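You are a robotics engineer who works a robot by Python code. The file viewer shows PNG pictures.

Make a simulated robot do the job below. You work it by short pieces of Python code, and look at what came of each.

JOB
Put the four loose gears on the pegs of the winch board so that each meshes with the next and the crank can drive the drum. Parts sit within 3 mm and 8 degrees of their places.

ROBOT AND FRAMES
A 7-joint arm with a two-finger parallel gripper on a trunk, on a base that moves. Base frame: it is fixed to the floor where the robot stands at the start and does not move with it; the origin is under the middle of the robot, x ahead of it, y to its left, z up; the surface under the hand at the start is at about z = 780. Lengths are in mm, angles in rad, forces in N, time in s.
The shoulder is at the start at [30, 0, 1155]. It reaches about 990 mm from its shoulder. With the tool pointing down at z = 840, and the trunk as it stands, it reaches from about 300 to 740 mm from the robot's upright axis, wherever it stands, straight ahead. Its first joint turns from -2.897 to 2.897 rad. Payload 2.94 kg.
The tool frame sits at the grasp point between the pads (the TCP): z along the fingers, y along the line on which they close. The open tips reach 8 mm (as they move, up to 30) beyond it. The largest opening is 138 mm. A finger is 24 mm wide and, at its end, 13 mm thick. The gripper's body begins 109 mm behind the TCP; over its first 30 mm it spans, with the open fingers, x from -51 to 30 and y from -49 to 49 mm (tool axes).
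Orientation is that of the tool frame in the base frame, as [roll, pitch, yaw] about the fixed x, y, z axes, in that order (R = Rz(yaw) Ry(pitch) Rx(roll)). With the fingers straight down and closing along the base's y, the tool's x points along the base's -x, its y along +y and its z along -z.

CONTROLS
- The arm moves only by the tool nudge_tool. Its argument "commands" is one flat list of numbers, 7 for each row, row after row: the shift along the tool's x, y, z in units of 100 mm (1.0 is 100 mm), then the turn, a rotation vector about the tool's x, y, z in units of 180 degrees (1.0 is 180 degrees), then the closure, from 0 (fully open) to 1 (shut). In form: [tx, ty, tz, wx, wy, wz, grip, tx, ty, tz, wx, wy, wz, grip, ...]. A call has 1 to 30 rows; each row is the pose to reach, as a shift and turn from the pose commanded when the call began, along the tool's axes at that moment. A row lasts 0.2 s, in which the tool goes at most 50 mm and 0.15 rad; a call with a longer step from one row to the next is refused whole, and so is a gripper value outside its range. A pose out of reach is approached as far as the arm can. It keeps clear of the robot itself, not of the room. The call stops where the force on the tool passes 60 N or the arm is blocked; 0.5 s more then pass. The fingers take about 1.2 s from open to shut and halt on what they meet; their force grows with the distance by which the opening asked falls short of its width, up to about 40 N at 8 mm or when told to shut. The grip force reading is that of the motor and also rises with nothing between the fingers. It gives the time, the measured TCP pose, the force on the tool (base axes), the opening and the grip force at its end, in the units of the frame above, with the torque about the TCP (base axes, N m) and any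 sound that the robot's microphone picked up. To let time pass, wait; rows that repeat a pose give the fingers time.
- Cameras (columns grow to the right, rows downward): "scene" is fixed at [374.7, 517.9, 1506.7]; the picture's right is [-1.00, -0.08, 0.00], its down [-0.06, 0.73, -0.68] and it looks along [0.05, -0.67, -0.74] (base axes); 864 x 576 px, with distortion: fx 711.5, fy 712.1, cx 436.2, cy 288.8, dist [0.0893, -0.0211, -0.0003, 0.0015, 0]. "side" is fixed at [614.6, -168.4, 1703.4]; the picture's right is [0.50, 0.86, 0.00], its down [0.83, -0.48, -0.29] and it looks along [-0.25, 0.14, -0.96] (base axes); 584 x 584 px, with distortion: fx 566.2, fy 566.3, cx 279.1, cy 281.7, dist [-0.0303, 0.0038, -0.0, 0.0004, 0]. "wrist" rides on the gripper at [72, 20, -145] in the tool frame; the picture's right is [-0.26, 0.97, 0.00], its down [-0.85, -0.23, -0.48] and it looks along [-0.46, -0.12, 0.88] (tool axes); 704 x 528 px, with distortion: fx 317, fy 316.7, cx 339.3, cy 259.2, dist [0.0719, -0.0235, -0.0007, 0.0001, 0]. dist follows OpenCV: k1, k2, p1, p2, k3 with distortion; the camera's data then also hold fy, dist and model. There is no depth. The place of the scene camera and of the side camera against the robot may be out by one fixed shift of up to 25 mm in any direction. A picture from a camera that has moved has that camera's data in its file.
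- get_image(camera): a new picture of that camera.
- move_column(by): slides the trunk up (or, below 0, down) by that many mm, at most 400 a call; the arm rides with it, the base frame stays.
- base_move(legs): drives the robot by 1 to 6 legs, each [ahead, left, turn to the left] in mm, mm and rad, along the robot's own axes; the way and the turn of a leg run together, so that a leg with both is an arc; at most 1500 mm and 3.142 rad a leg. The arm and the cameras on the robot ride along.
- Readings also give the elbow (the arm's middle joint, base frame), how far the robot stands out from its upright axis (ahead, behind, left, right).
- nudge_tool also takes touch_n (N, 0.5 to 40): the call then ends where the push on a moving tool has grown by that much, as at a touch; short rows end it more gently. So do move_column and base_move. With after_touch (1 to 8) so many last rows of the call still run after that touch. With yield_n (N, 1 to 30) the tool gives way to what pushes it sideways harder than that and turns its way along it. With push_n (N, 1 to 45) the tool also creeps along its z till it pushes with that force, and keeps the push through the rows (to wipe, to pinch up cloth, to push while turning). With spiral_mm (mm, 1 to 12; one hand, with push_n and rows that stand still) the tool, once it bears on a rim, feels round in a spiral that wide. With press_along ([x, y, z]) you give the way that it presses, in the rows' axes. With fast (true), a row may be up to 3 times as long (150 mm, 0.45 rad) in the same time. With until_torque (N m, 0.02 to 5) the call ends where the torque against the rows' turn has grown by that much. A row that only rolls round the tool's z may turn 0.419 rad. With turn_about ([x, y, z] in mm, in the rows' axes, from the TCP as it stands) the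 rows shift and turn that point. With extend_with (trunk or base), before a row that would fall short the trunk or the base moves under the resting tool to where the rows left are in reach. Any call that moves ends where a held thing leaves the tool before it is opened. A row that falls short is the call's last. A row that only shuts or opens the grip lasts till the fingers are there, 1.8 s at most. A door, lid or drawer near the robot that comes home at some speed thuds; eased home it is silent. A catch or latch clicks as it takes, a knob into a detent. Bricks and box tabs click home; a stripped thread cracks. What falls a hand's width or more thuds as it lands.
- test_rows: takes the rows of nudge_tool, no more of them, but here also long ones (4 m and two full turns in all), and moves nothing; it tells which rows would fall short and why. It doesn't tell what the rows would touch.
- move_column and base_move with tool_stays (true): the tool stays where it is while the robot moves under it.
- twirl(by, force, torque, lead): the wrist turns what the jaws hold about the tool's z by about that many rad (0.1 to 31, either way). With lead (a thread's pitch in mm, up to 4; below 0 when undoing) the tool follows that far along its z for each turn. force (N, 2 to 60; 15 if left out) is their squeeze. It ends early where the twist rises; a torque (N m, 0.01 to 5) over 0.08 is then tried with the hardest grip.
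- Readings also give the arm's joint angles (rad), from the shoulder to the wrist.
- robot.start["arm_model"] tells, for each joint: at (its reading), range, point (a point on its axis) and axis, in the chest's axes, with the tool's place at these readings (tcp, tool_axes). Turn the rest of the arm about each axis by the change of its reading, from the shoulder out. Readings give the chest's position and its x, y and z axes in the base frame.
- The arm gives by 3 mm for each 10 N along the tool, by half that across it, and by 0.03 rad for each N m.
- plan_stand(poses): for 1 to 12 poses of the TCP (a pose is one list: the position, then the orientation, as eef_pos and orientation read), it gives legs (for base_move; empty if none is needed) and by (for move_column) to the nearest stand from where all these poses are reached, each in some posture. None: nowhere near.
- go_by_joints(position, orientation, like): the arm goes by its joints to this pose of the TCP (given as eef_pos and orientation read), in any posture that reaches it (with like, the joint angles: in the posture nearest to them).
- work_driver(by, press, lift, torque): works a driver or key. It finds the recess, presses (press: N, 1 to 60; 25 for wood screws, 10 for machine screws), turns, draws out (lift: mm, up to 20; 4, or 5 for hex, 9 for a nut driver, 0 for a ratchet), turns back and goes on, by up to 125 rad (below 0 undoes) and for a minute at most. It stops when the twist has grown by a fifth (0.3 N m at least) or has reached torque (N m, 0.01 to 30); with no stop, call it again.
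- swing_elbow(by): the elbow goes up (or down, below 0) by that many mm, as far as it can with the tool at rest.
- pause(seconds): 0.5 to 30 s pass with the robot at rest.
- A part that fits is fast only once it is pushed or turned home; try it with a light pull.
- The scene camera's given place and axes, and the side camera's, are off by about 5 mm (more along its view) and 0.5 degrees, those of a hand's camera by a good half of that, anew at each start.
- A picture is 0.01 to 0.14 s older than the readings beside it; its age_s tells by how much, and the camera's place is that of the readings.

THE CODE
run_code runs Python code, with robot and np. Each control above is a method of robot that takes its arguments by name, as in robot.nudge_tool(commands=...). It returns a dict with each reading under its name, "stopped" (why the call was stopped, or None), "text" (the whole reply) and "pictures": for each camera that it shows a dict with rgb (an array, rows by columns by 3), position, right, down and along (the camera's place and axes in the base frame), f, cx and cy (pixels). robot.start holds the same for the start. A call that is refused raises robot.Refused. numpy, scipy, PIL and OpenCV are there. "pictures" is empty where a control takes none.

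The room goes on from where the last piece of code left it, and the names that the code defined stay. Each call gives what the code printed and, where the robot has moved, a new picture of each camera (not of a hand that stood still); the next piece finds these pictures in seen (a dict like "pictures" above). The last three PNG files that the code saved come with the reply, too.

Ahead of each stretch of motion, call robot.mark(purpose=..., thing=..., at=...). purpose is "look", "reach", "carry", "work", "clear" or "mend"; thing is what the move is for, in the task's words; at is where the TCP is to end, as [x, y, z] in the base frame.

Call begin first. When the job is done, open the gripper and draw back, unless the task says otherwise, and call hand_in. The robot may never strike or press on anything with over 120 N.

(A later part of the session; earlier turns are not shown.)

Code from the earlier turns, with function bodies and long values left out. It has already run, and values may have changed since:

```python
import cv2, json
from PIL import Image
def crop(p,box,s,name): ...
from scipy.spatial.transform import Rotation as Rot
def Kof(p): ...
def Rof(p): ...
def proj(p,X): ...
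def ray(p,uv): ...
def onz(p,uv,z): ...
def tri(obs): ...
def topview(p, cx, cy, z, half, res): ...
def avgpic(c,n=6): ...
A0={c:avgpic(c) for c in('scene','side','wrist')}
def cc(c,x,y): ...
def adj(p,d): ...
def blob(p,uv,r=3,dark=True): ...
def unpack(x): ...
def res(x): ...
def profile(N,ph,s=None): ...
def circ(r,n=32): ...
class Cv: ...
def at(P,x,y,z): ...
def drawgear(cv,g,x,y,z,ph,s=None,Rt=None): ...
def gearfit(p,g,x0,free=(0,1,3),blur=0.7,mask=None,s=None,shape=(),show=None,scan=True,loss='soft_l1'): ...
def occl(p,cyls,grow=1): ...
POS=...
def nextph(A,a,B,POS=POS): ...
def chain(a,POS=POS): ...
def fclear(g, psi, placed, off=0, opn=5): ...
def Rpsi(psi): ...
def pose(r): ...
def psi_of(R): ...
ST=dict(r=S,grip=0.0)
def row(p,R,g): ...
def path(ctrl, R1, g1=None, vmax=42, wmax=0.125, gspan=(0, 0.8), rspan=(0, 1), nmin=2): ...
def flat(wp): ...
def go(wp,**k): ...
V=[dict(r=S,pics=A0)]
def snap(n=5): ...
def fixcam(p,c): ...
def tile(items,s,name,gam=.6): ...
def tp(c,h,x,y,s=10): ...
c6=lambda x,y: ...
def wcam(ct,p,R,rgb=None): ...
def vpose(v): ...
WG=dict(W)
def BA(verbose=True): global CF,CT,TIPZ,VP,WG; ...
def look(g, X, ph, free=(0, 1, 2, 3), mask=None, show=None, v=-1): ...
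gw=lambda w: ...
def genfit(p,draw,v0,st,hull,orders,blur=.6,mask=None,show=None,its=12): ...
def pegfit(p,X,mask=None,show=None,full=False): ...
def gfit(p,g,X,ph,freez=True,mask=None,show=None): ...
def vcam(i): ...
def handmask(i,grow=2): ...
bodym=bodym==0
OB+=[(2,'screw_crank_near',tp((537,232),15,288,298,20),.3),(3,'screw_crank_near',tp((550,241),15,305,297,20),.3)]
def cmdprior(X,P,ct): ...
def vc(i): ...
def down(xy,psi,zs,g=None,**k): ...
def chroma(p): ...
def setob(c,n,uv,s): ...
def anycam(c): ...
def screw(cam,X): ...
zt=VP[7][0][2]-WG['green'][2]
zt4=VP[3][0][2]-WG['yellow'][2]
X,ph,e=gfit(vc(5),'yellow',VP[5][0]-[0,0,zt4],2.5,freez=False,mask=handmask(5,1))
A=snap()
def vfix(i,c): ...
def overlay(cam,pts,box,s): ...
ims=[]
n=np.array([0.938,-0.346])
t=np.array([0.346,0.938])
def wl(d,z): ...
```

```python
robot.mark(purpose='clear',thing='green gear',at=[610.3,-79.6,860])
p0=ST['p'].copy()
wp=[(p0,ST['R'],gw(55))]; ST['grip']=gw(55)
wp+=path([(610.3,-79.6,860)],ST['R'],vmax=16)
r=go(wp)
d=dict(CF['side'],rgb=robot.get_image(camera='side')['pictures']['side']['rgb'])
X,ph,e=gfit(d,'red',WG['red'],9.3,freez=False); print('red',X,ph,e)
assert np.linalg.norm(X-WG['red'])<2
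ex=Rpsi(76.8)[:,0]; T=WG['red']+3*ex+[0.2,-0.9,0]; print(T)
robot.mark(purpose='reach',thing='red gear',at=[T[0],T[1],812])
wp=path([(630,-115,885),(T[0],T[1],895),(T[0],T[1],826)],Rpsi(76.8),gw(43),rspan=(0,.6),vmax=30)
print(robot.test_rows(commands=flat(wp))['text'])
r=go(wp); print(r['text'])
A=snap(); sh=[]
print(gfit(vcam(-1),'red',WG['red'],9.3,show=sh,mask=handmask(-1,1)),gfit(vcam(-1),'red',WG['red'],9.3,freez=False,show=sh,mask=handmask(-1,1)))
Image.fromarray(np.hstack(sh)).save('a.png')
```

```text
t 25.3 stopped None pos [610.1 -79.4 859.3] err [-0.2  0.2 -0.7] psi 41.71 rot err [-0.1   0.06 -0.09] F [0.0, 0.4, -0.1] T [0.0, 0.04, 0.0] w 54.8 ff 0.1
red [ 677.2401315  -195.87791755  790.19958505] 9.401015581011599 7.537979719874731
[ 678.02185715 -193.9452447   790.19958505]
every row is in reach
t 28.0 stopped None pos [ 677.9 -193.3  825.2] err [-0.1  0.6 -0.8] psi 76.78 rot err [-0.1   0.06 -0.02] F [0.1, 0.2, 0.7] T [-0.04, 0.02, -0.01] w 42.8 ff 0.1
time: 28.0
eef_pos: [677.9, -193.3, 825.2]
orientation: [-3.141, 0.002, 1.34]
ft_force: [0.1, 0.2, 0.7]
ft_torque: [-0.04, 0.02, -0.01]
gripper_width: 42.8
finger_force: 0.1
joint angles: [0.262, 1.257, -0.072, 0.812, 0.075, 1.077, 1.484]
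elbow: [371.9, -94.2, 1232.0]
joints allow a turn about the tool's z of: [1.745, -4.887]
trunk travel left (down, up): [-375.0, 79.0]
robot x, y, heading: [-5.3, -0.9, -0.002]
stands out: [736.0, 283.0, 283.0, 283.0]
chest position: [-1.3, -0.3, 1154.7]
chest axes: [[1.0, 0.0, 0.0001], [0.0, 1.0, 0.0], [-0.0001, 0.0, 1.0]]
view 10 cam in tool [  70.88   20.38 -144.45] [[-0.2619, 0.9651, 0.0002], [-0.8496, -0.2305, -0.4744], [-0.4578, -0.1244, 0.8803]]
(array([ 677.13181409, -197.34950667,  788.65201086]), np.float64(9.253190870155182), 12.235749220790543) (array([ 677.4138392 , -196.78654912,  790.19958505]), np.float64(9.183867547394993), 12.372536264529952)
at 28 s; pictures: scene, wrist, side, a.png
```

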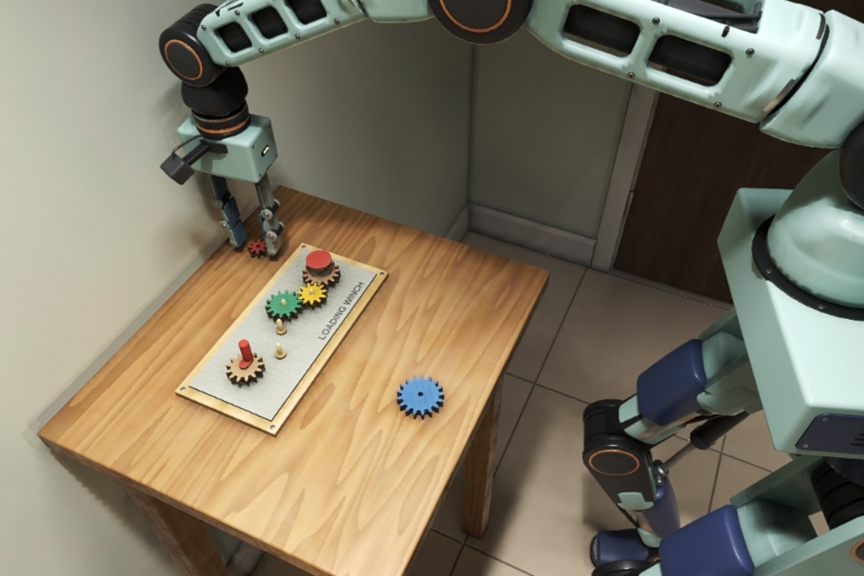

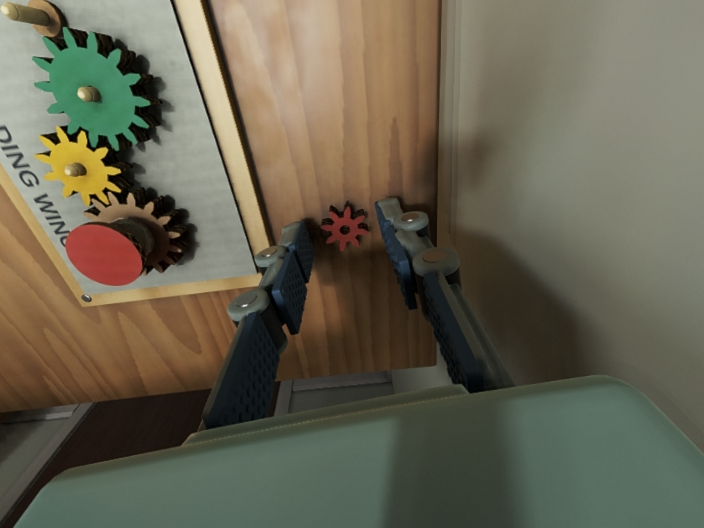

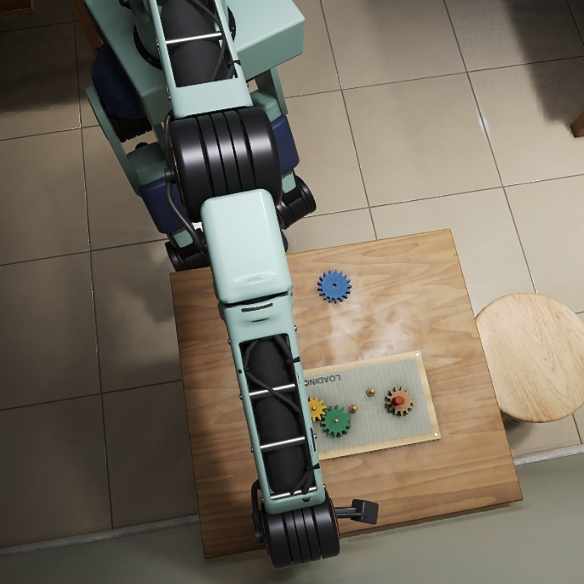

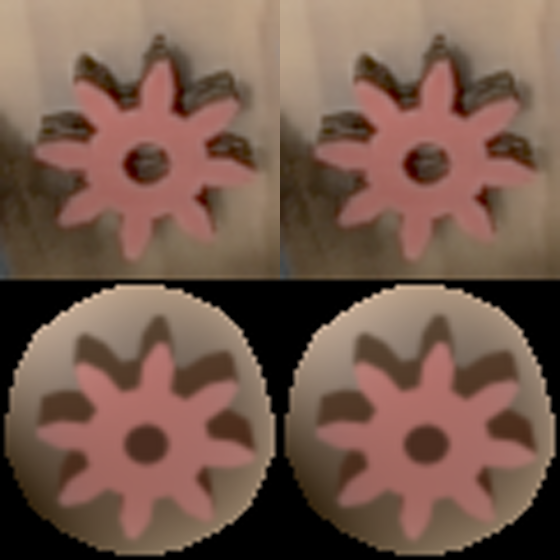

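```python
wp=path([(678.0,-194.0,819),(678.0,-194.0,812.4)],Rpsi(76.7),gw(38),vmax=8)
wp+=[(wp[-1][0],wp[-1][1],gw(21))]
r=go(wp)
A=snap(); sh=[]
for fz in(True,False):
    X,ph,e=gfit(vcam(-1),'red',WG['red'],9.3,freez=fz,show=sh,mask=handmask(-1,1)); print(X.round(2),round(ph,2),'in tool',(ST['R'].T@(X-ST['p'])).round(2))
for g,pg,ph in(('green','p2',15.9),('yellow','p1',2.5)):
    print(g,gfit(vcam(-1),g,WG[pg]+[0,0,11.5],ph,freez=False,show=sh),gfit(vfix(-1,'scene'),g,WG[pg]+[0,0,11.5],ph,freez=False))
Image.fromarray(np.hstack(sh)).save('a.png')
crop(A['wrist'],(280,170,420,290),7,'b.png')
```

```text
t 29.5 stopped None pos [ 678. -192.  812.] err [ 0.   2.  -0.4] psi 76.78 rot err [-0.1   0.06  0.08] F [-0.1, 0.7, 0.0] T [0.01, 0.0, 0.0] w 28.6 ff 31.4
view 11 cam in tool [  71.77   19.35 -145.26] [[-0.2619, 0.9651, 0.0006], [-0.8493, -0.2302, -0.4751], [-0.4584, -0.125, 0.8799]]
[ 676.63 -198.29  789.25] 9.09 in tool [-4.49 -0.35 23.15]
[ 676.83 -197.92  790.2 ] 9.14 in tool [-4.08 -0.24 22.2 ]
green (array([611.29283838, -79.7639926 , 806.74122171]), np.float64(15.684969602030908), 23.77513519801648) (array([611.83782404, -78.59592398, 806.74122171]), np.float64(15.653269289618587), 16.900787532498057)
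yellow (array([578.56859182, -99.97926534, 806.74807331]), np.float64(2.5630038495918614), 29.579350994167367) (array([579.60467086, -98.61598034, 806.74807331]), np.float64(2.340904134359062), 22.997611473847428)
at 30 s; pictures: scene, wrist, side, a.png, b.png
```

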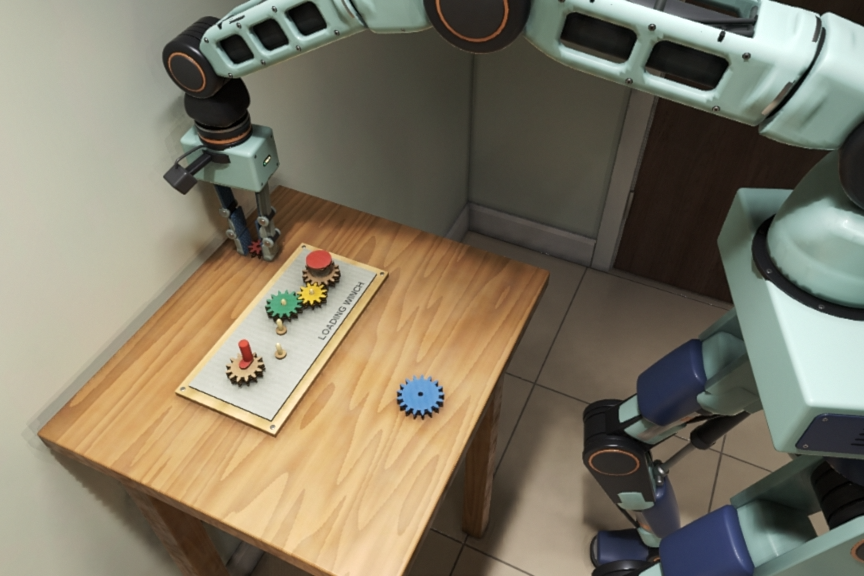

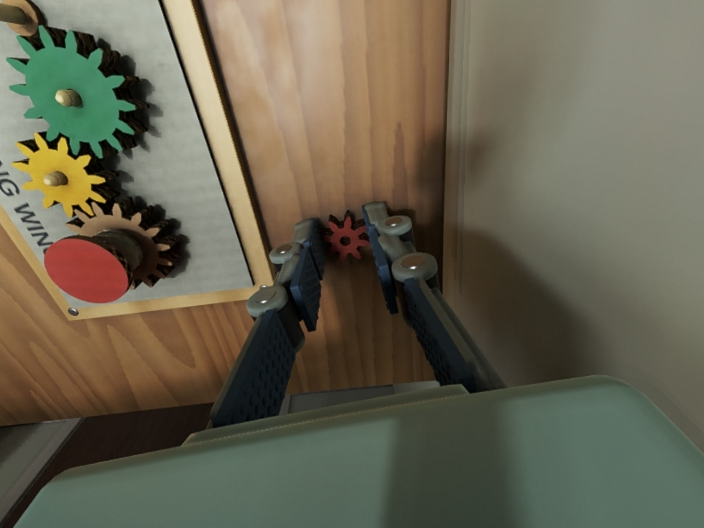

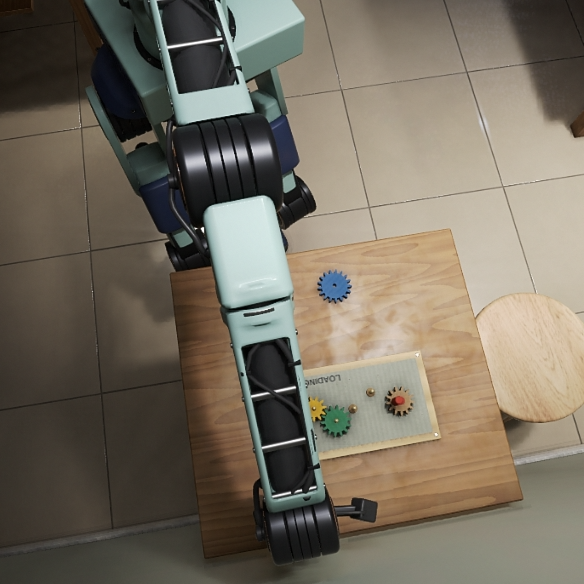

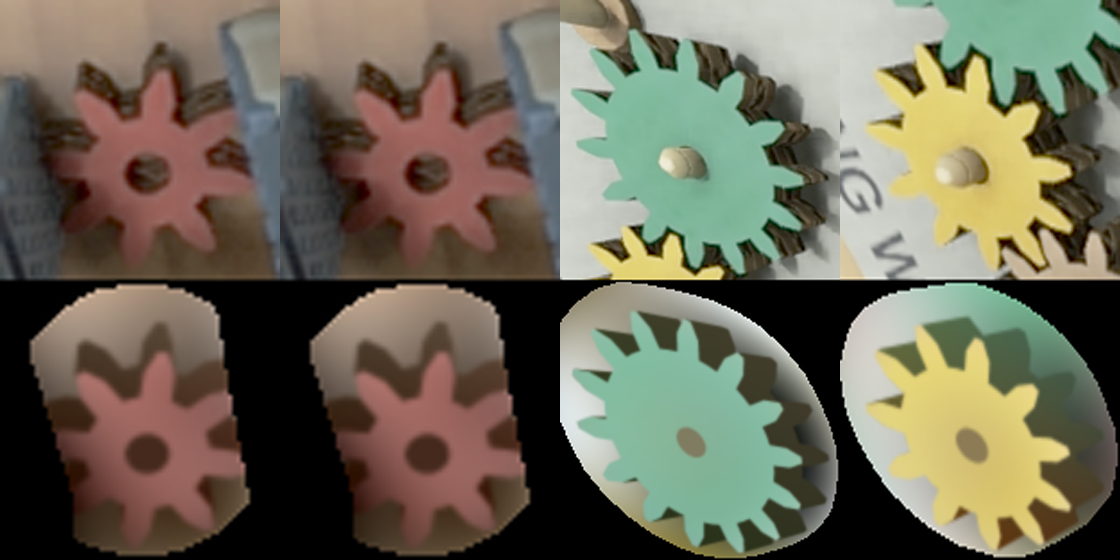

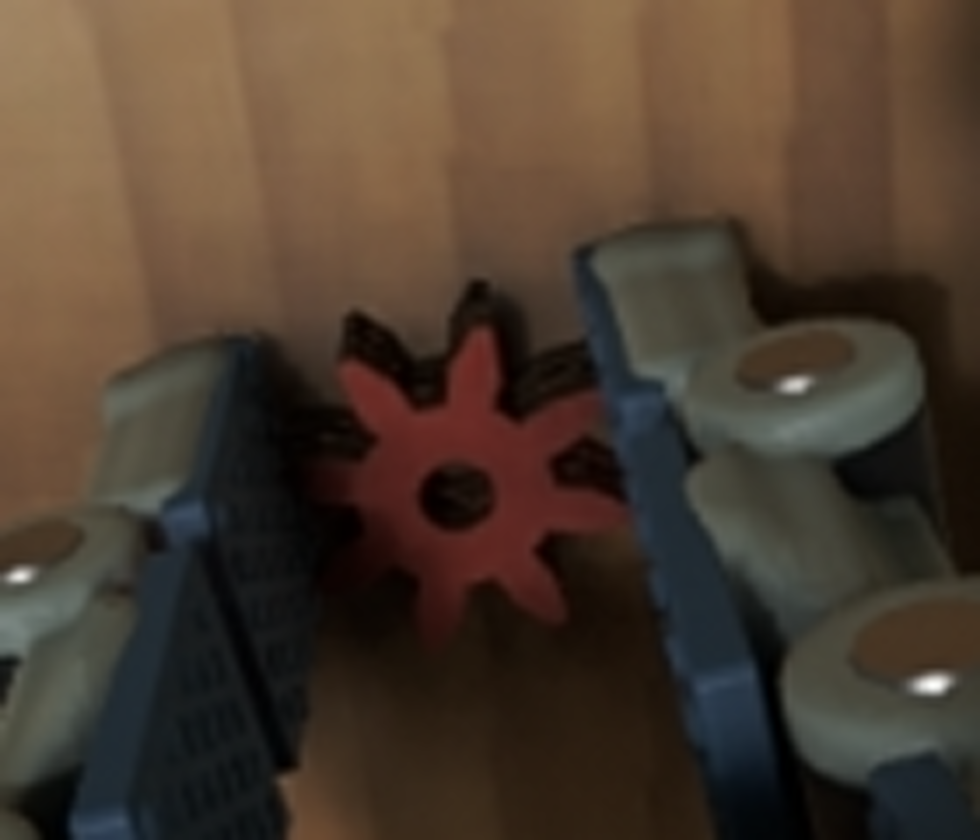

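```python
robot.mark(purpose='carry',thing='red gear',at=[609.4,-41.7,828])
wp=path([(676,-193,885),(640,-110,905),(609.2,-41.7,910),(609.2,-41.7,858)],Rpsi(95.2),vmax=36)
print(np.array([w[0] for w in wp]).round(0).tolist())
r=go(wp)
A=snap(); sh=[]
cam=vcam(-1); mk=handmask(-1,1)
for fz in(True,False):
    XG,ph,e=gfit(cam,'red',ST['p']+ST['R']@[-4.1,-.25,22.2],27.6,freez=fz,show=sh if fz else None,mask=mk); print(XG.round(2),round(ph,2),'in tool',(ST['R'].T@(XG-ST['p'])).round(2))
X,_,e=pegfit(chroma(cam),WG['p4'],mask=mk,show=sh); print('p4',(X-WG['p4']).round(2))
Image.fromarray(np.hstack(sh)).save('a.png')
crop(A['wrist'],(230,0,500,340),4,'b.png')
```

```text
[[678.0, -194.0, 820.0], [675.0, -188.0, 841.0], [666.0, -168.0, 867.0], [654.0, -142.0, 884.0], [641.0, -112.0, 893.0], [627.0, -81.0, 895.0], [614.0, -53.0, 884.0], [609.0, -42.0, 865.0], [609.0, -42.0, 858.0]]
t 31.7 stopped None pos [608.2 -40.4 856.6] err [-1.   1.3 -1.4] psi 94.82 rot err [-0.09  0.31 -0.38] F [0.2, 0.4, 0.6] T [-0.03, -0.02, 0.02] w 28.6 ff 31.0
view 12 cam in tool [  72.36   19.96 -145.59] [[-0.2603, 0.9655, -0.0005], [-0.8492, -0.2292, -0.4758], [-0.4595, -0.1234, 0.8796]]
[609.21 -46.42 834.38] 27.71 in tool [-4.7  -0.41 23.62]
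[609.32 -45.79 835.8 ] 27.69 in tool [-4.08 -0.25 22.2 ]
p4 [ 0.68 -0.81  0.  ]
at 32 s; pictures: scene, wrist, side, a.png, b.png
```

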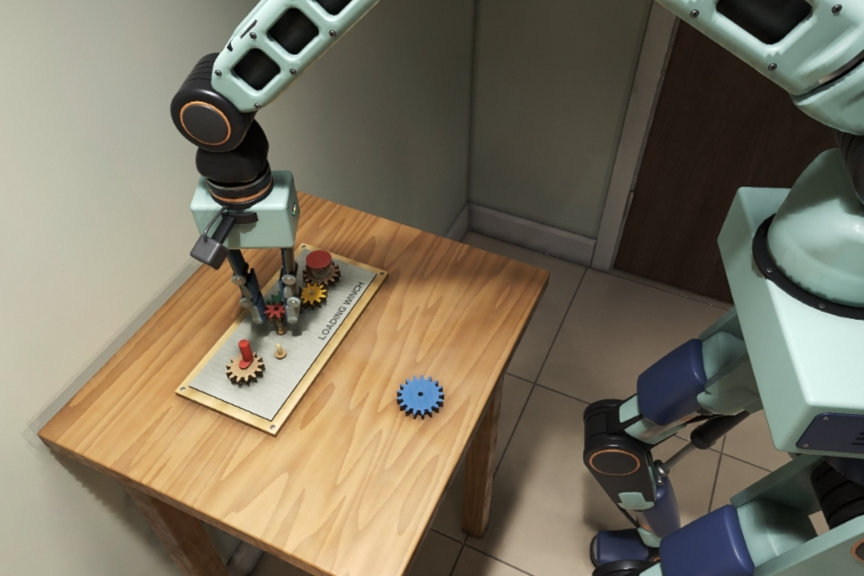

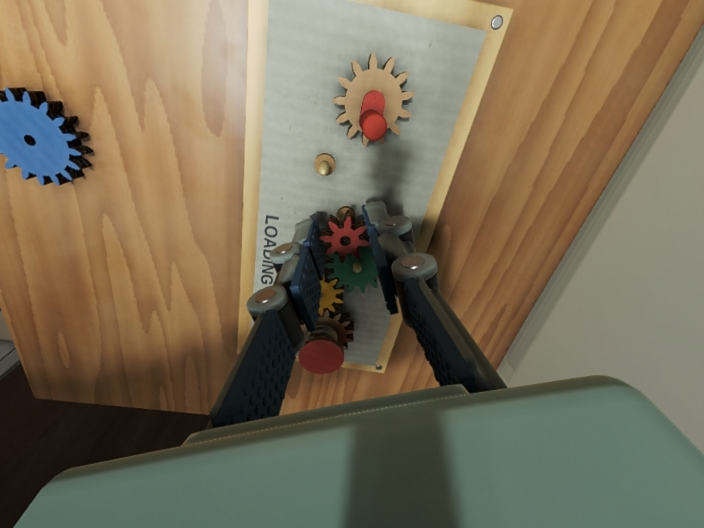

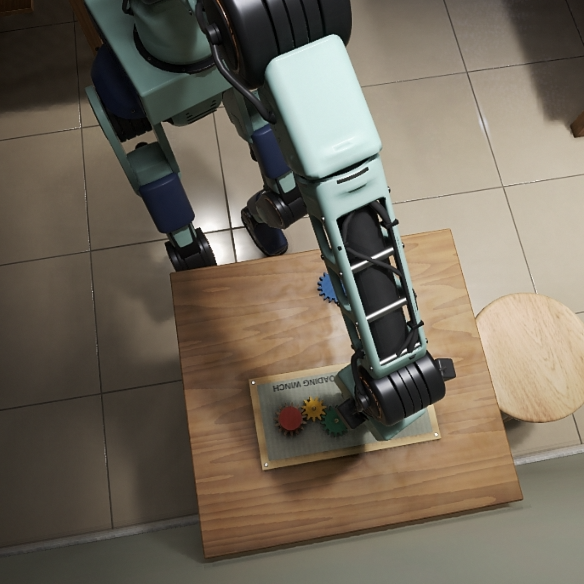

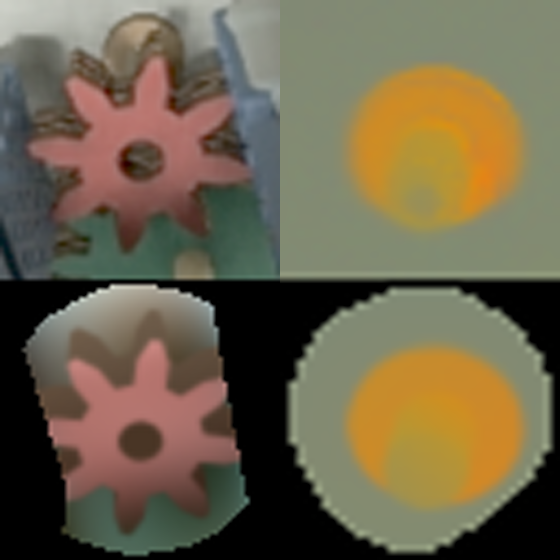

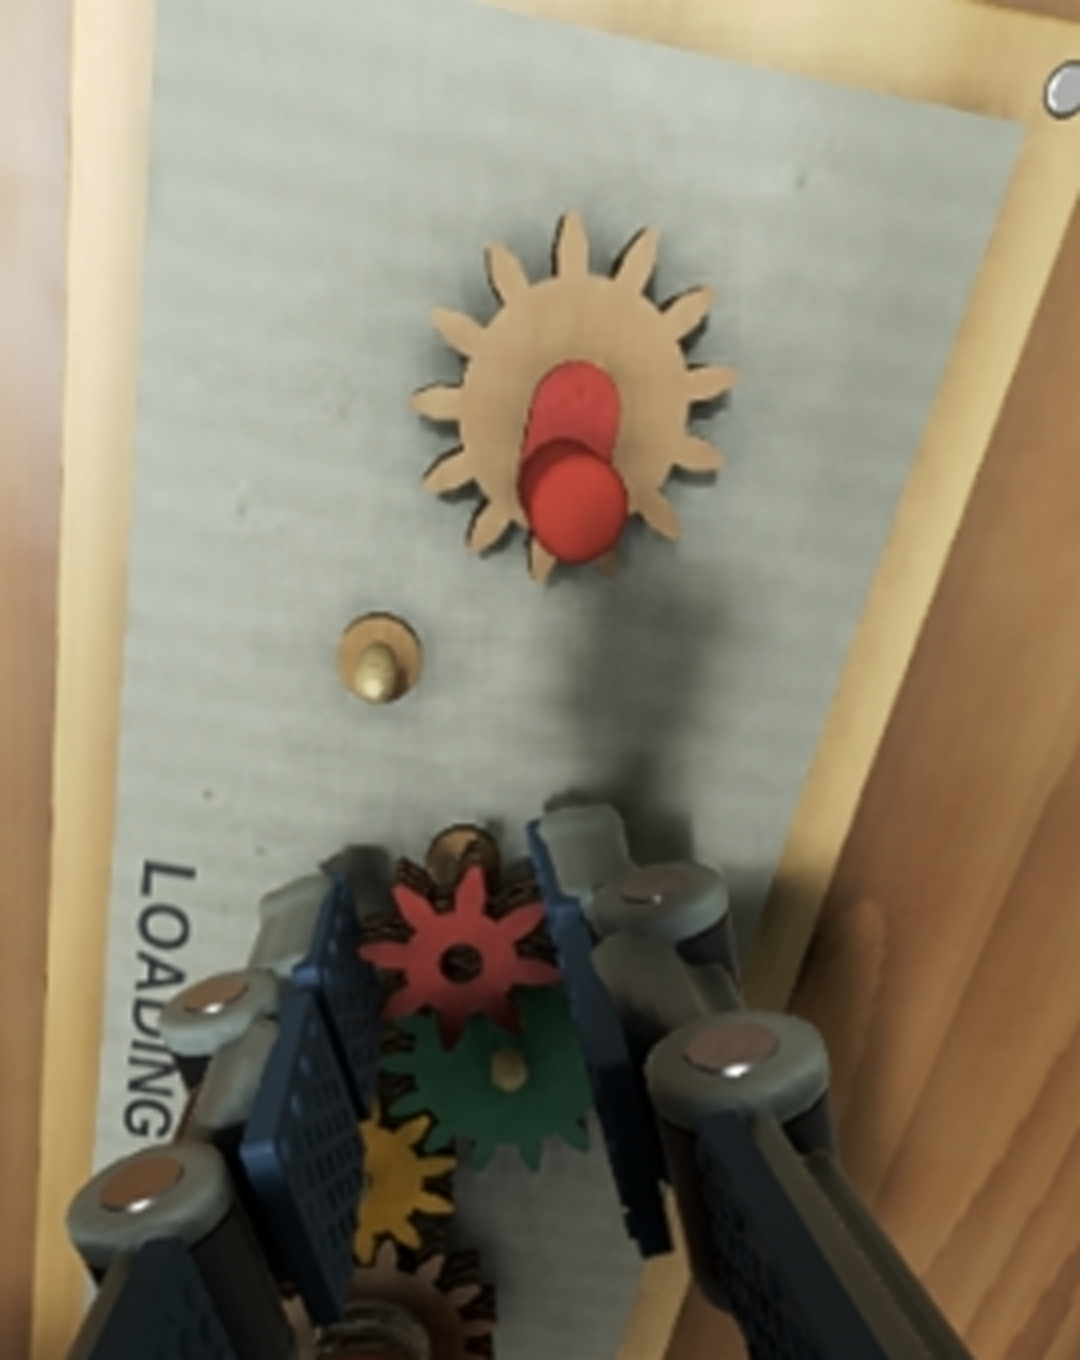

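```python
WG['crank']=np.array([636.5,22.3,806.7])
def crankfit(i):
    cam=anycam(i); mk=handmask(i)&occl(cam,[(*WG['cranktop'][:2],807,839.3,7),(636.5,22.3,807,811,7)])
    X,ph,e=gfit(cam,'crank',WG['crank'],0,freez=False,mask=mk); print(i,'crank',X.round(2),round(ph,2),round(e,1)); setob(i,'crank',proj(cam,X),.25)
for i in(8,9,12,2,3): crankfit(i)
def addview(i,pegs=(),gears=(),screws=()):
    cam=anycam(i)
    for n in pegs: X,_,e=pegfit(chroma(cam),WG[n],mask=bodym); print(i,n,(X-WG[n]).round(2)); setob(i,n,proj(cam,X),.2)
    for g,ph in gears: X,ph,e=gfit(cam,g,WG[g],ph,freez=False,mask=handmask(i)); print(i,g,(X-WG[g]).round(2),round(ph,2)); setob(i,g,proj(cam,X),.25)
    for n in screws: X,rr=screw(cam,WG[n]); print(i,n,(X-WG[n]).round(2),round(rr,2)); setob(i,n,proj(cam,X),.3)
addview(9,['p4'],[('red',9.3),('blue',16.4)],['screw_crank_near'])
addview(10,[],[('red',9.3)],['screw_drum_near'])
addview(11,[],[],['screw_drum_near'])
addview(12,['p4'],[('blue',16.4)],['screw_crank_far'])
OB[:]=[o for o in OB if o[:2] not in((8,'screw_drum_near'),)]
BA()
for i in range(8,len(V)): print(i,(VP[i][0]-V[i]['cmd'][0]).round(2),np.degrees(Rot.from_matrix(VP[i][1]@V[i]['cmd'][1].T).as_rotvec()).round(2))
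zt=VP[11][0][2]-WG['red'][2]; print('gear top below tcp',zt)
X,ph,e=gfit(vc(12),'red',VP[12][0]+VP[12][1]@[-4.1,-.25,zt],27.6,freez=False,mask=handmask(12,1)); print(X.round(2),ph,'to peg',(WG['p3']-X).round(2))
POS.update(yellow=WG['p1'][:2],green=WG['p2'][:2],red=WG['p3'][:2],blue=WG['p4'][:2],crank=WG['crank'][:2],drum=WG['drumtop'][:2])
print('red from green',nextph('green',15.7,'red',POS),'blue from crank',nextph('crank',27.6,'blue',POS),'red from blue',nextph('blue',nextph('crank',27.6,'blue',POS),'red',POS))
```

```text
8 crank [635.3   22.61 806.7 ] 0.36 16.6
9 crank [635.3   21.89 806.7 ] 0.47 17.9
12 crank [636.72  21.09 806.7 ] 0.63 10.4
2 crank [636.55  21.83 806.7 ] 0.26 17.4
3 crank [636.49  21.68 806.7 ] 0.24 18.2
9 p4 [-0.57 -0.2   0.  ]
9 red [0.06 0.93 0.  ] 9.34
9 blue [ 0.73 -1.12  0.  ] 16.58
9 screw_crank_near [-0.24 -1.07  0.  ] 2.54
10 red [ 0.28 -0.82  0.  ] 9.18
10 screw_drum_near [-0.76 -0.7   0.  ] 2.31
11 screw_drum_near [-0.7  -1.72  0.  ] 2.32
12 p4 [ 0.68 -0.81  0.  ]
12 blue [ 0.76 -2.19  0.  ] 16.67
12 screw_crank_far [ 0.91 -0.85  0.  ] 2.64
cost 66.06804999681657 cam in tool [  72.9    17.54 -147.43] [-0.    0.1   0.02] finger [11.88  0.33  8.3  29.28]
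view corr [[ 0.05  0.7  -0.43  0.01 -0.01  0.02]
 [-0.01  0.34 -0.26 -0.02  0.04  0.03]
 [ 0.1  -0.66  0.13  0.    0.01 -0.02]
 [-0.11 -0.4  -0.22 -0.02  0.03  0.04]
 [-0.78 -0.35 -0.14 -0.02 -0.03 -0.03]
 [ 0.25  0.31 -0.19  0.03  0.01  0.  ]
 [ 0.56 -0.15  0.63 -0.05  0.07  0.05]
 [ 0.13  0.03  0.23 -0.04  0.03 -0.07]
 [-0.09 -0.15 -0.03 -0.   -0.04  0.03]
 [ 0.34  0.22 -0.5   0.04  0.03 -0.02]
 [-0.36  0.43  0.53  0.02 -0.01  0.05]
 [ 0.01 -0.55 -0.15  0.02 -0.02 -0.03]
 [-0.01 -0.28  0.75  0.03 -0.07  0.06]]
blue [425.01  35.69 790.26]
crank [635.98  22.39 807.54]
cranktop [632.95  14.16 839.43]
drumtop [ 574.65 -137.3   830.32]
green [ 408.16 -179.13  790.25]
p1 [579.41 -98.01 795.48]
p2 [611.64 -78.03 795.47]
p3 [609.64 -44.74 795.46]
p4 [602.04  -7.73 795.47]
red [ 677.37 -195.97  790.24]
screw_crank_far [707.36  46.4  787.4 ]
screw_crank_near [589.34  90.58 787.38]
screw_drum_far [ 614.22 -202.17  787.39]
screw_drum_near [ 496.63 -158.37  787.41]
yellow [474.33 122.26 790.26]
yellow0 [468.62 180.15 790.26]
big (8, 'p4') [-2.6  2.4]
big (12, 'p4') [0.4 2.3]
8 [0.4  0.91 0.12] [-0.12  0.04 -0.13]
9 [0.42 0.34 1.05] [-0.06  0.02 -0.14]
10 [-0.16  0.52 -0.6 ] [-0.06  0.01 -0.01]
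11 [-0.12  1.41 -0.45] [-0.07  0.02  0.01]
12 [-0.71  1.18 -0.36] [-0.07  0.2  -0.3 ]
gear top below tcp 21.709887885096123
[608.54 -44.37 835.94] 27.409154288704954 to peg [  1.11  -0.37 -40.47]
red from green 26.953913210530004 blue from crank 9.931889793023956 red from blue 26.427499091706835
at 32 s; pictures: none, as the robot has not moved
```

```python
r=down((609.9,-41.9),94.9,[855,851,847.5,844,840.5,837,833.5,831,829,827.6],touch_n=8)
A=snap(); V[-1]['contact']=True
crop(A['wrist'],(260,160,450,350),5,'a.png'); crop(A['scene'],(235,270,335,370),8,'b.png')
```

```text
t 33.9 stopped None pos [610.2 -41.9 828.6] err [0.3 0.  1. ] psi 94.82 rot err [ 0.07 -0.2  -0.08] F [-1.0, 0.0, 4.8] T [-0.03, 0.03, 0.02] w 28.6 ff 30.7
view 13 cam in tool [  73.46   20.06 -145.26] [[-0.261, 0.9653, -0.0005], [-0.8484, -0.2297, -0.4769], [-0.4604, -0.124, 0.879]]
at 34 s; pictures: scene, wrist, side, a.png, b.png
```

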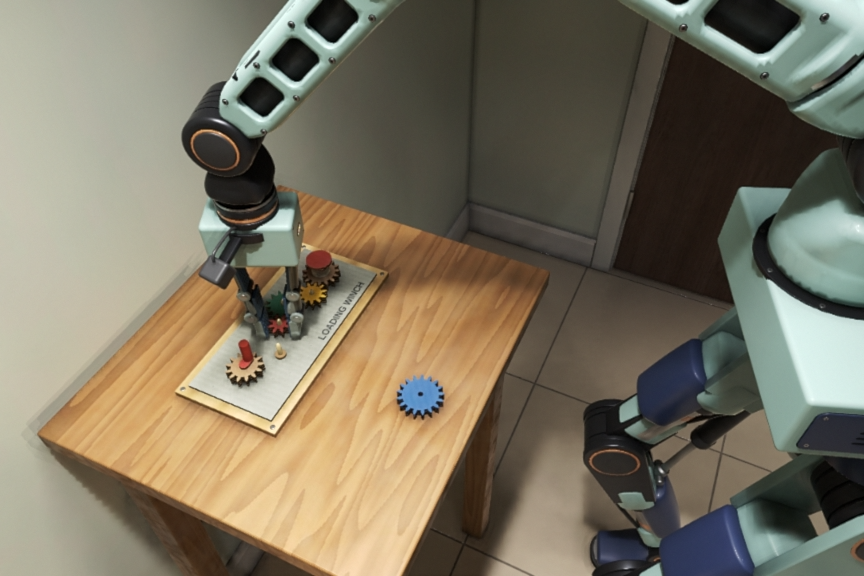

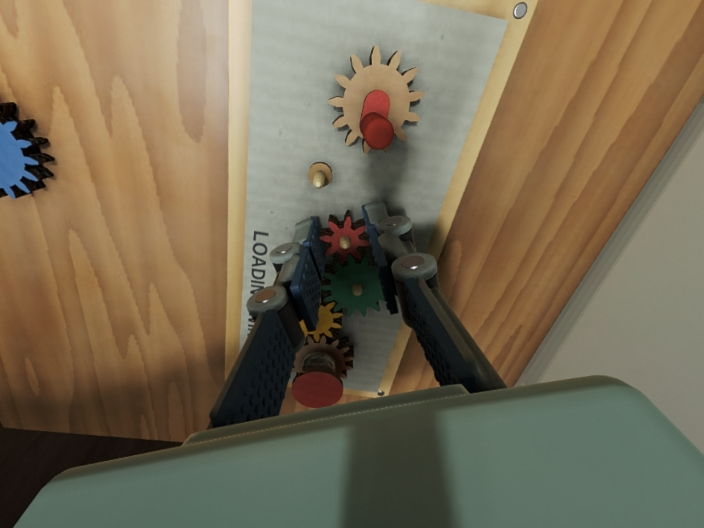

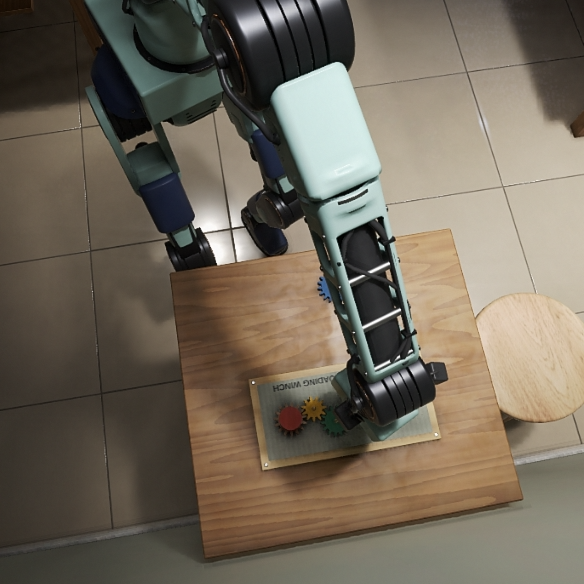

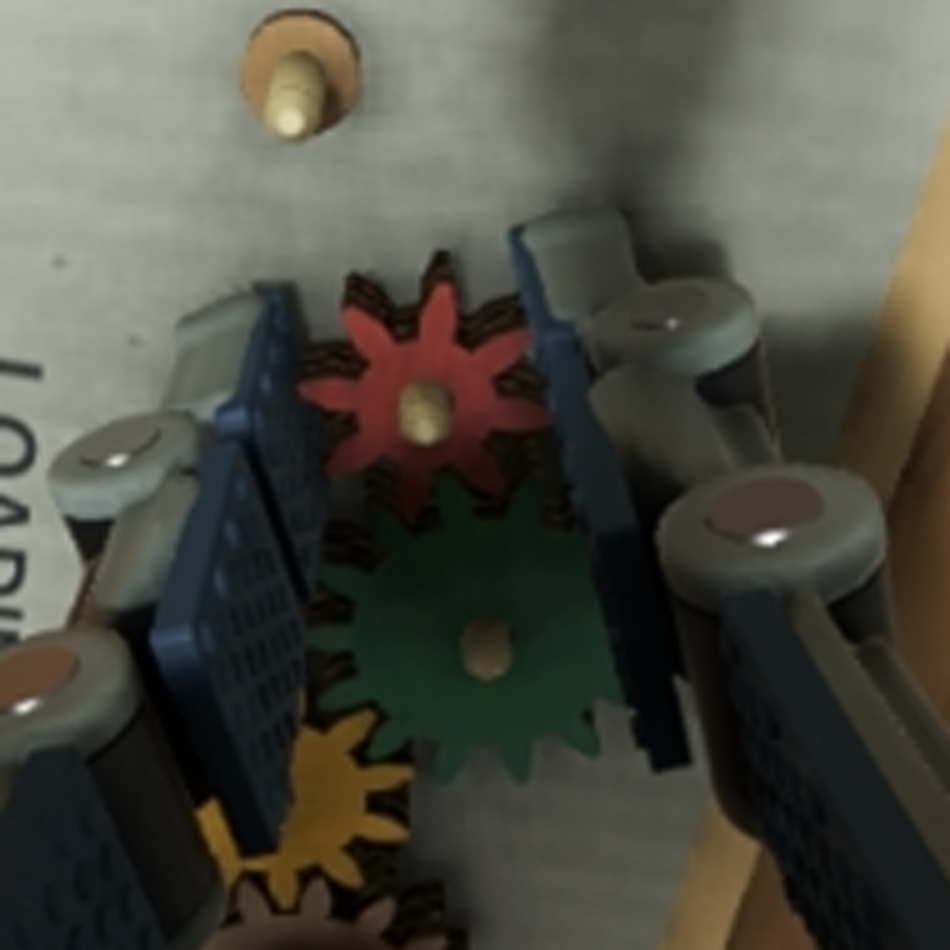

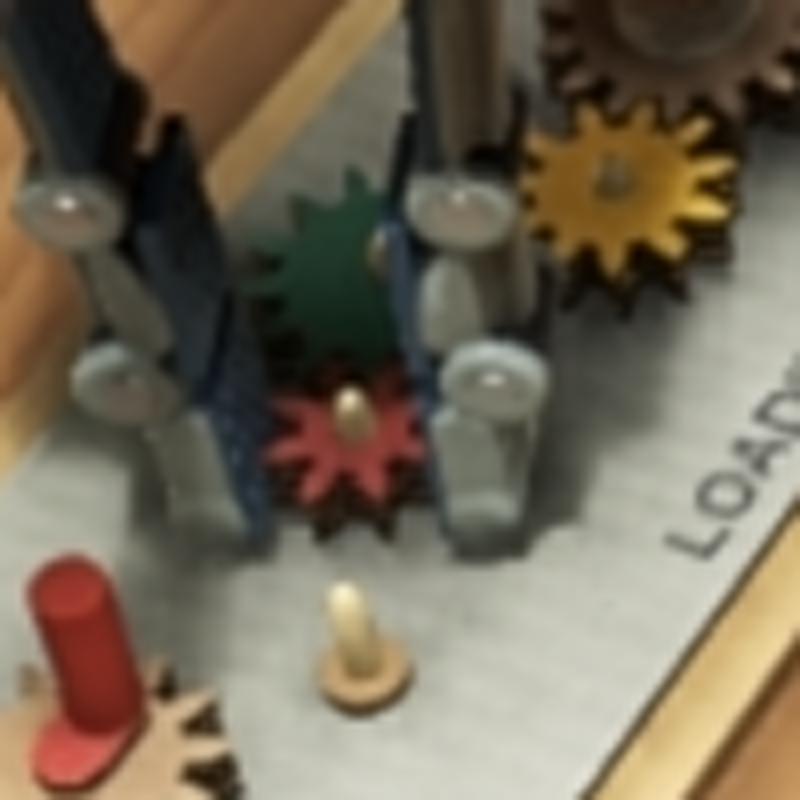

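```python
robot.mark(purpose='clear',thing='red gear',at=[609.5,-41.9,860])
p0=ST['p'].copy()
wp=[(p0,ST['R'],gw(37))]; ST['grip']=gw(37)
wp+=path([(609.5,-41.9,860)],ST['R'],vmax=16)
r=go(wp)
w=avgpic('wrist',3); cam=wcam(CT,ST['p'],ST['R'],w['rgb']); sh=[]
print('red',gfit(cam,'red',WG['p3']+[0,0,11.7],27,freez=False,show=sh))
s=dict(CF['scene'],rgb=robot.get_image(camera='scene')['pictures']['scene']['rgb'])
X,ph,e=gfit(s,'blue',WG['blue'],16.5,freez=False); print('blue',X,ph,e)
assert np.linalg.norm(X-WG['blue'])<2
T=WG['blue']+[0.2,-0.8,0]
robot.mark(purpose='reach',thing='blue gear',at=[T[0],T[1],811])
r=go(path([(550,-17,885),(T[0],T[1],900),(T[0],T[1],824)],Rpsi(74.7),gw(72),rspan=(0,.8)))
A=snap()
print(gfit(vcam(-1),'blue',WG['blue'],16.5,show=sh,mask=handmask(-1,1)),gfit(vcam(-1),'blue',WG['blue'],16.5,freez=False,mask=handmask(-1,1)))
Image.fromarray(np.hstack(sh)).save('a.png')
```

```text
t 35.7 stopped None pos [609.8 -40.  858.5] err [ 0.3  1.9 -1.5] psi 94.82 rot err [ 0.07 -0.2  -0.08] F [-0.4, -0.1, 0.3] T [-0.06, 0.02, -0.04] w 37.2 ff 0.1
red (array([609.75509562, -46.28908012, 807.16483639]), np.float64(27.35100262170252), 13.857964055817998)
blue [425.19005271  35.56715186 790.26308773] 16.493797435259086 8.450012914946145
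t 37.8 stopped None pos [423.7  36.  825.6] err [-1.5  1.1  1.6] psi 74.83 rot err [-0.2   0.15  0.13] F [0.0, 0.8, -0.2] T [-0.01, 0.03, -0.01] w 71.4 ff 0.0
view 14 cam in tool [  70.54   19.03 -144.01] [[-0.2625, 0.9649, 0.0001], [-0.8479, -0.2306, -0.4774], [-0.4607, -0.1254, 0.8787]]
(array([426.59159379,  35.02503821, 787.60264842]), np.float64(16.383610321017983), 14.024831408957267) (array([427.09485017,  35.74850965, 790.26308773]), np.float64(16.424267358336103), 14.377529836608218)
at 38 s; pictures: scene, wrist, side, a.png
```

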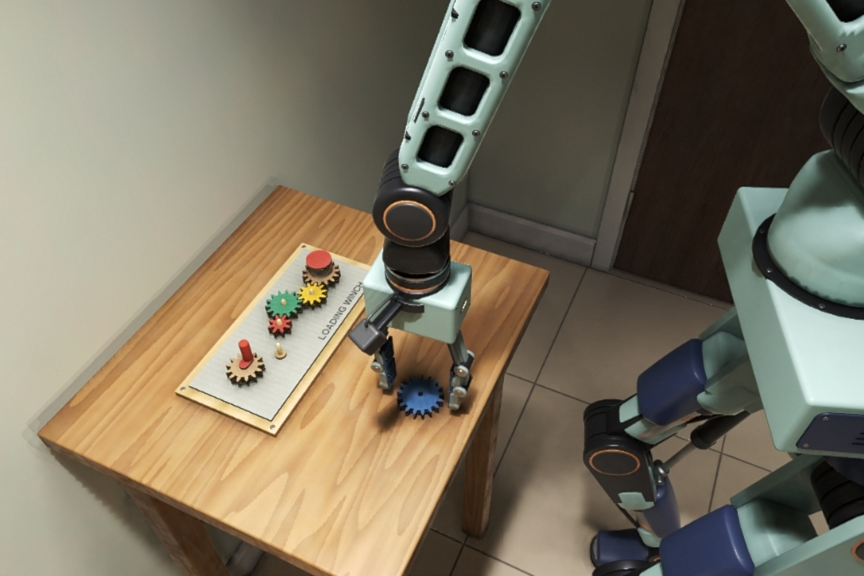

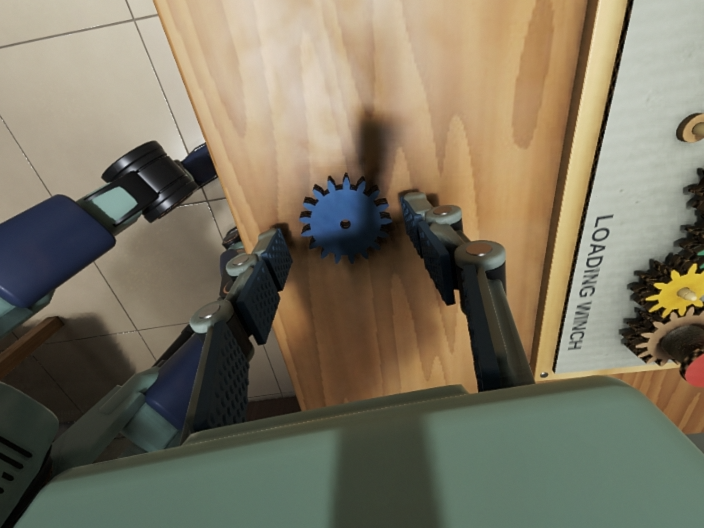

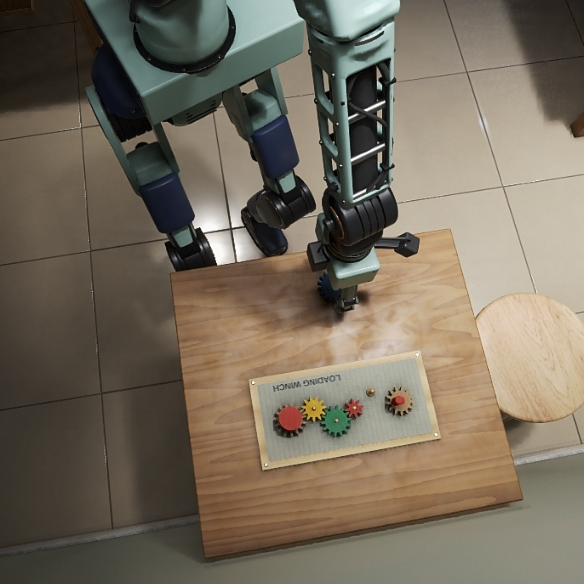

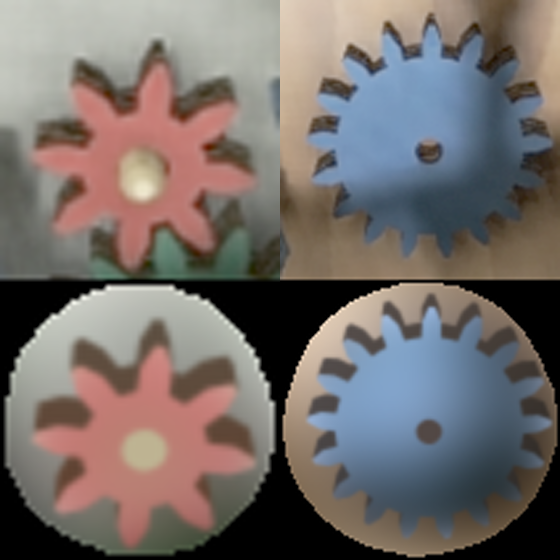

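```python
wp=path([(426.2,35.1,817),(426.2,35.1,810.5)],Rpsi(74.6),gw(66),vmax=8)
wp+=[(wp[-1][0],wp[-1][1],gw(49))]
r=go(wp)
A=snap(); sh=[]
for fz in(True,False):
    X,ph,e=gfit(vcam(-1),'blue',WG['blue'],16.5,freez=fz,show=sh,mask=handmask(-1,1)); print(X.round(2),round(ph,2),'in tool',(ST['R'].T@(X-ST['p'])).round(2))
for g,pg,ph in(('red','p3',27.3),('green','p2',15.7),('yellow','p1',2.5)):
    print(g,gfit(vfix(-1,'scene'),g,WG[pg]+[0,0,11.7],ph,freez=False),gfit(vfix(-1,'side'),g,WG[pg]+[0,0,11.7],ph,freez=False))
print('blue from red',nextph('red',27.3,'blue',POS),'from crank',nextph('crank',0.35,'blue',POS))
print(fclear('blue',67.6,['drum','yellow','green','red','crank']))
crop(A['wrist'],(270,160,430,300),6,'b.png')
```

```text
t 39.3 stopped None pos [426.2  37.5 812.4] err [0.  2.4 1.9] psi 74.83 rot err [-0.2   0.15  0.23] F [-1.0, 0.2, 0.2] T [0.01, -0.02, -0.02] w 56.3 ff 31.4
view 15 cam in tool [  70.99   20.67 -143.62] [[-0.2621, 0.965, -0.0004], [-0.8487, -0.2307, -0.4759], [-0.4594, -0.1244, 0.8795]]
[425.63  33.4  788.23] 16.18 in tool [-1.79 -0.1  22.27]
[426.05  34.   790.26] 16.2 in tool [-1.1   0.15 20.24]
red (array([609.68518081, -44.55723338, 807.16483639]), np.float64(26.729766661966536), 20.295787149299695) (array([610.15776928, -44.8379514 , 807.16483639]), np.float64(26.388305342572675), 14.483425636148665)
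green (array([611.91230312, -78.23200362, 807.1734617 ]), np.float64(15.78855654552708), 22.004903206240016) (array([612.0463844 , -78.25603205, 807.1734617 ]), np.float64(15.478550037831909), 19.36574978092734)
yellow (array([579.60735899, -98.24375766, 807.17914658]), np.float64(2.3661018200773816), 23.391592220091503) (array([579.57910416, -98.57103998, 807.17914658]), np.float64(2.4154636154107805), 18.832114683733526)
blue from red 9.521301130297775 from crank 9.593654498906286
{'red': np.float64(5.5), 'crank': np.float64(7.4)}
at 39 s; pictures: scene, wrist, side, b.png
```

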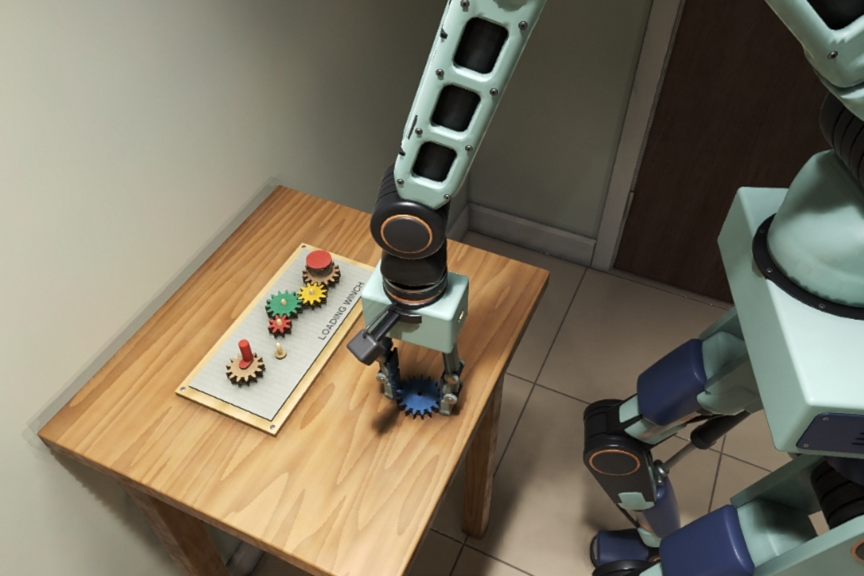

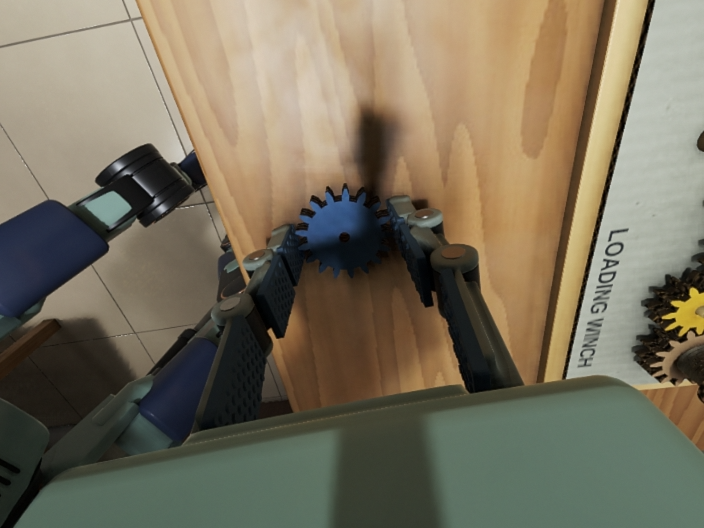

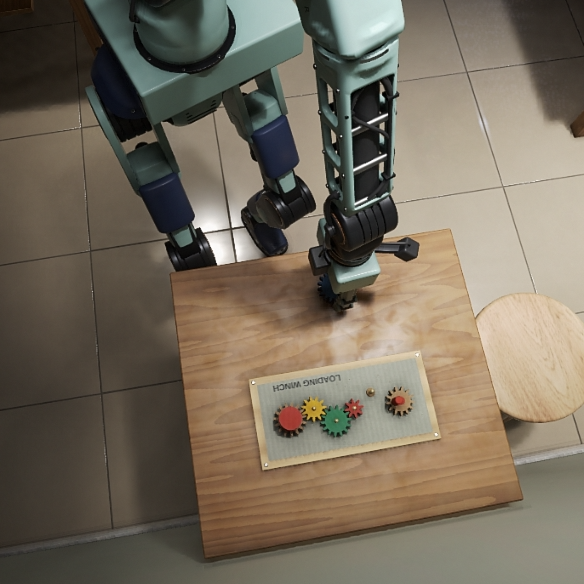

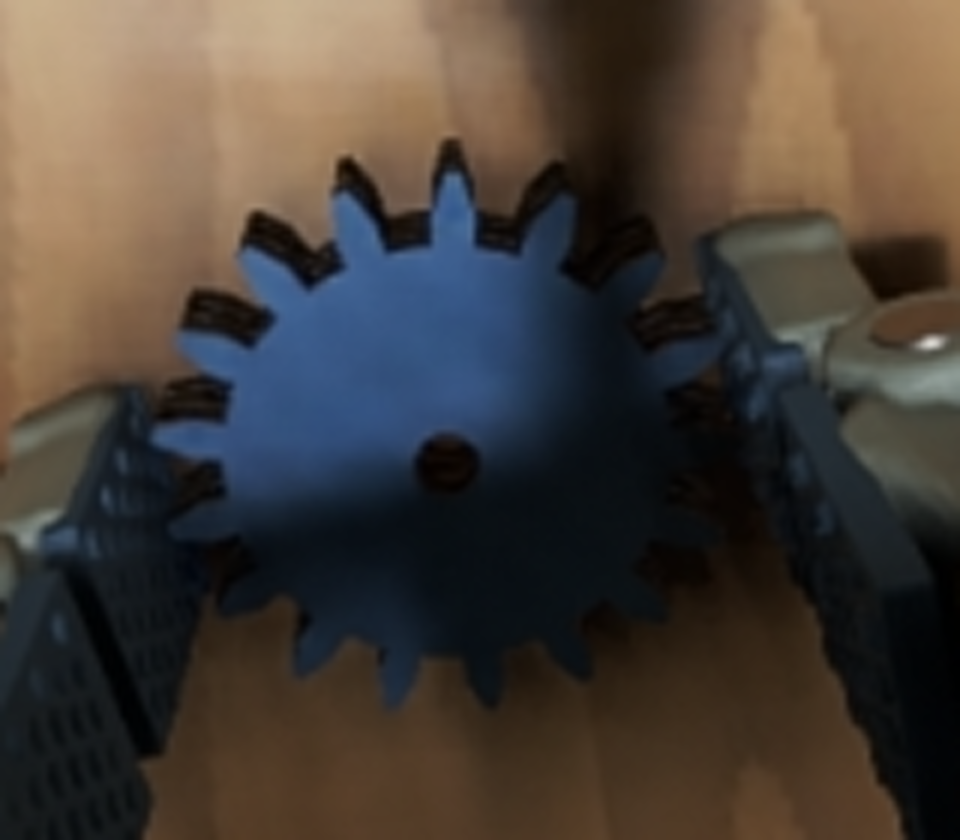

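```python
robot.mark(purpose='carry',thing='blue gear',at=[602.4,-7.2,828])
wp=path([(426.2,35.1,895),(520,12,920),(602.4,-7.2,925),(602.4,-7.2,876)],Rpsi(68.0),vmax=38)
print(np.array([w[0] for w in wp]).round(0).tolist())
r=go(wp)
A=snap(); sh=[]
cam=vcam(-1); mk=handmask(-1,1)
for fz in(True,False):
    XG,ph,e=gfit(cam,'blue',ST['p']+ST['R']@[-1.6,0,21.6],9.6,freez=fz,show=sh if fz else None,mask=mk); print(XG.round(2),round(ph,2),'in tool',(ST['R'].T@(XG-ST['p'])).round(2))
crop(A['wrist'],(230,40,500,380),4,'b.png')
```

```text
[[427.0, 35.0, 819.0], [432.0, 34.0, 843.0], [452.0, 29.0, 873.0], [482.0, 21.0, 893.0], [516.0, 13.0, 905.0], [552.0, 5.0, 910.0], [586.0, -3.0, 902.0], [601.0, -7.0, 884.0], [602.0, -7.0, 876.0]]
t 41.6 stopped None pos [602.7  -5.9 875.3] err [ 0.3  1.3 -0.7] psi 68.18 rot err [-0.01 -0.03  0.18] F [-0.6, -0.3, -0.4] T [-0.01, 0.01, -0.01] w 56.3 ff 31.3
view 16 cam in tool [  69.83   20.6  -144.89] [[-0.2621, 0.965, 0.0039], [-0.8497, -0.2288, -0.4751], [-0.4576, -0.1278, 0.8799]]
[601.51  -9.09 852.71] 9.77 in tool [-2.08 -0.12 23.29]
[601.91  -8.61 854.4 ] 9.78 in tool [-1.5   0.07 21.6 ]
at 42 s; pictures: scene, wrist, side, b.png
```

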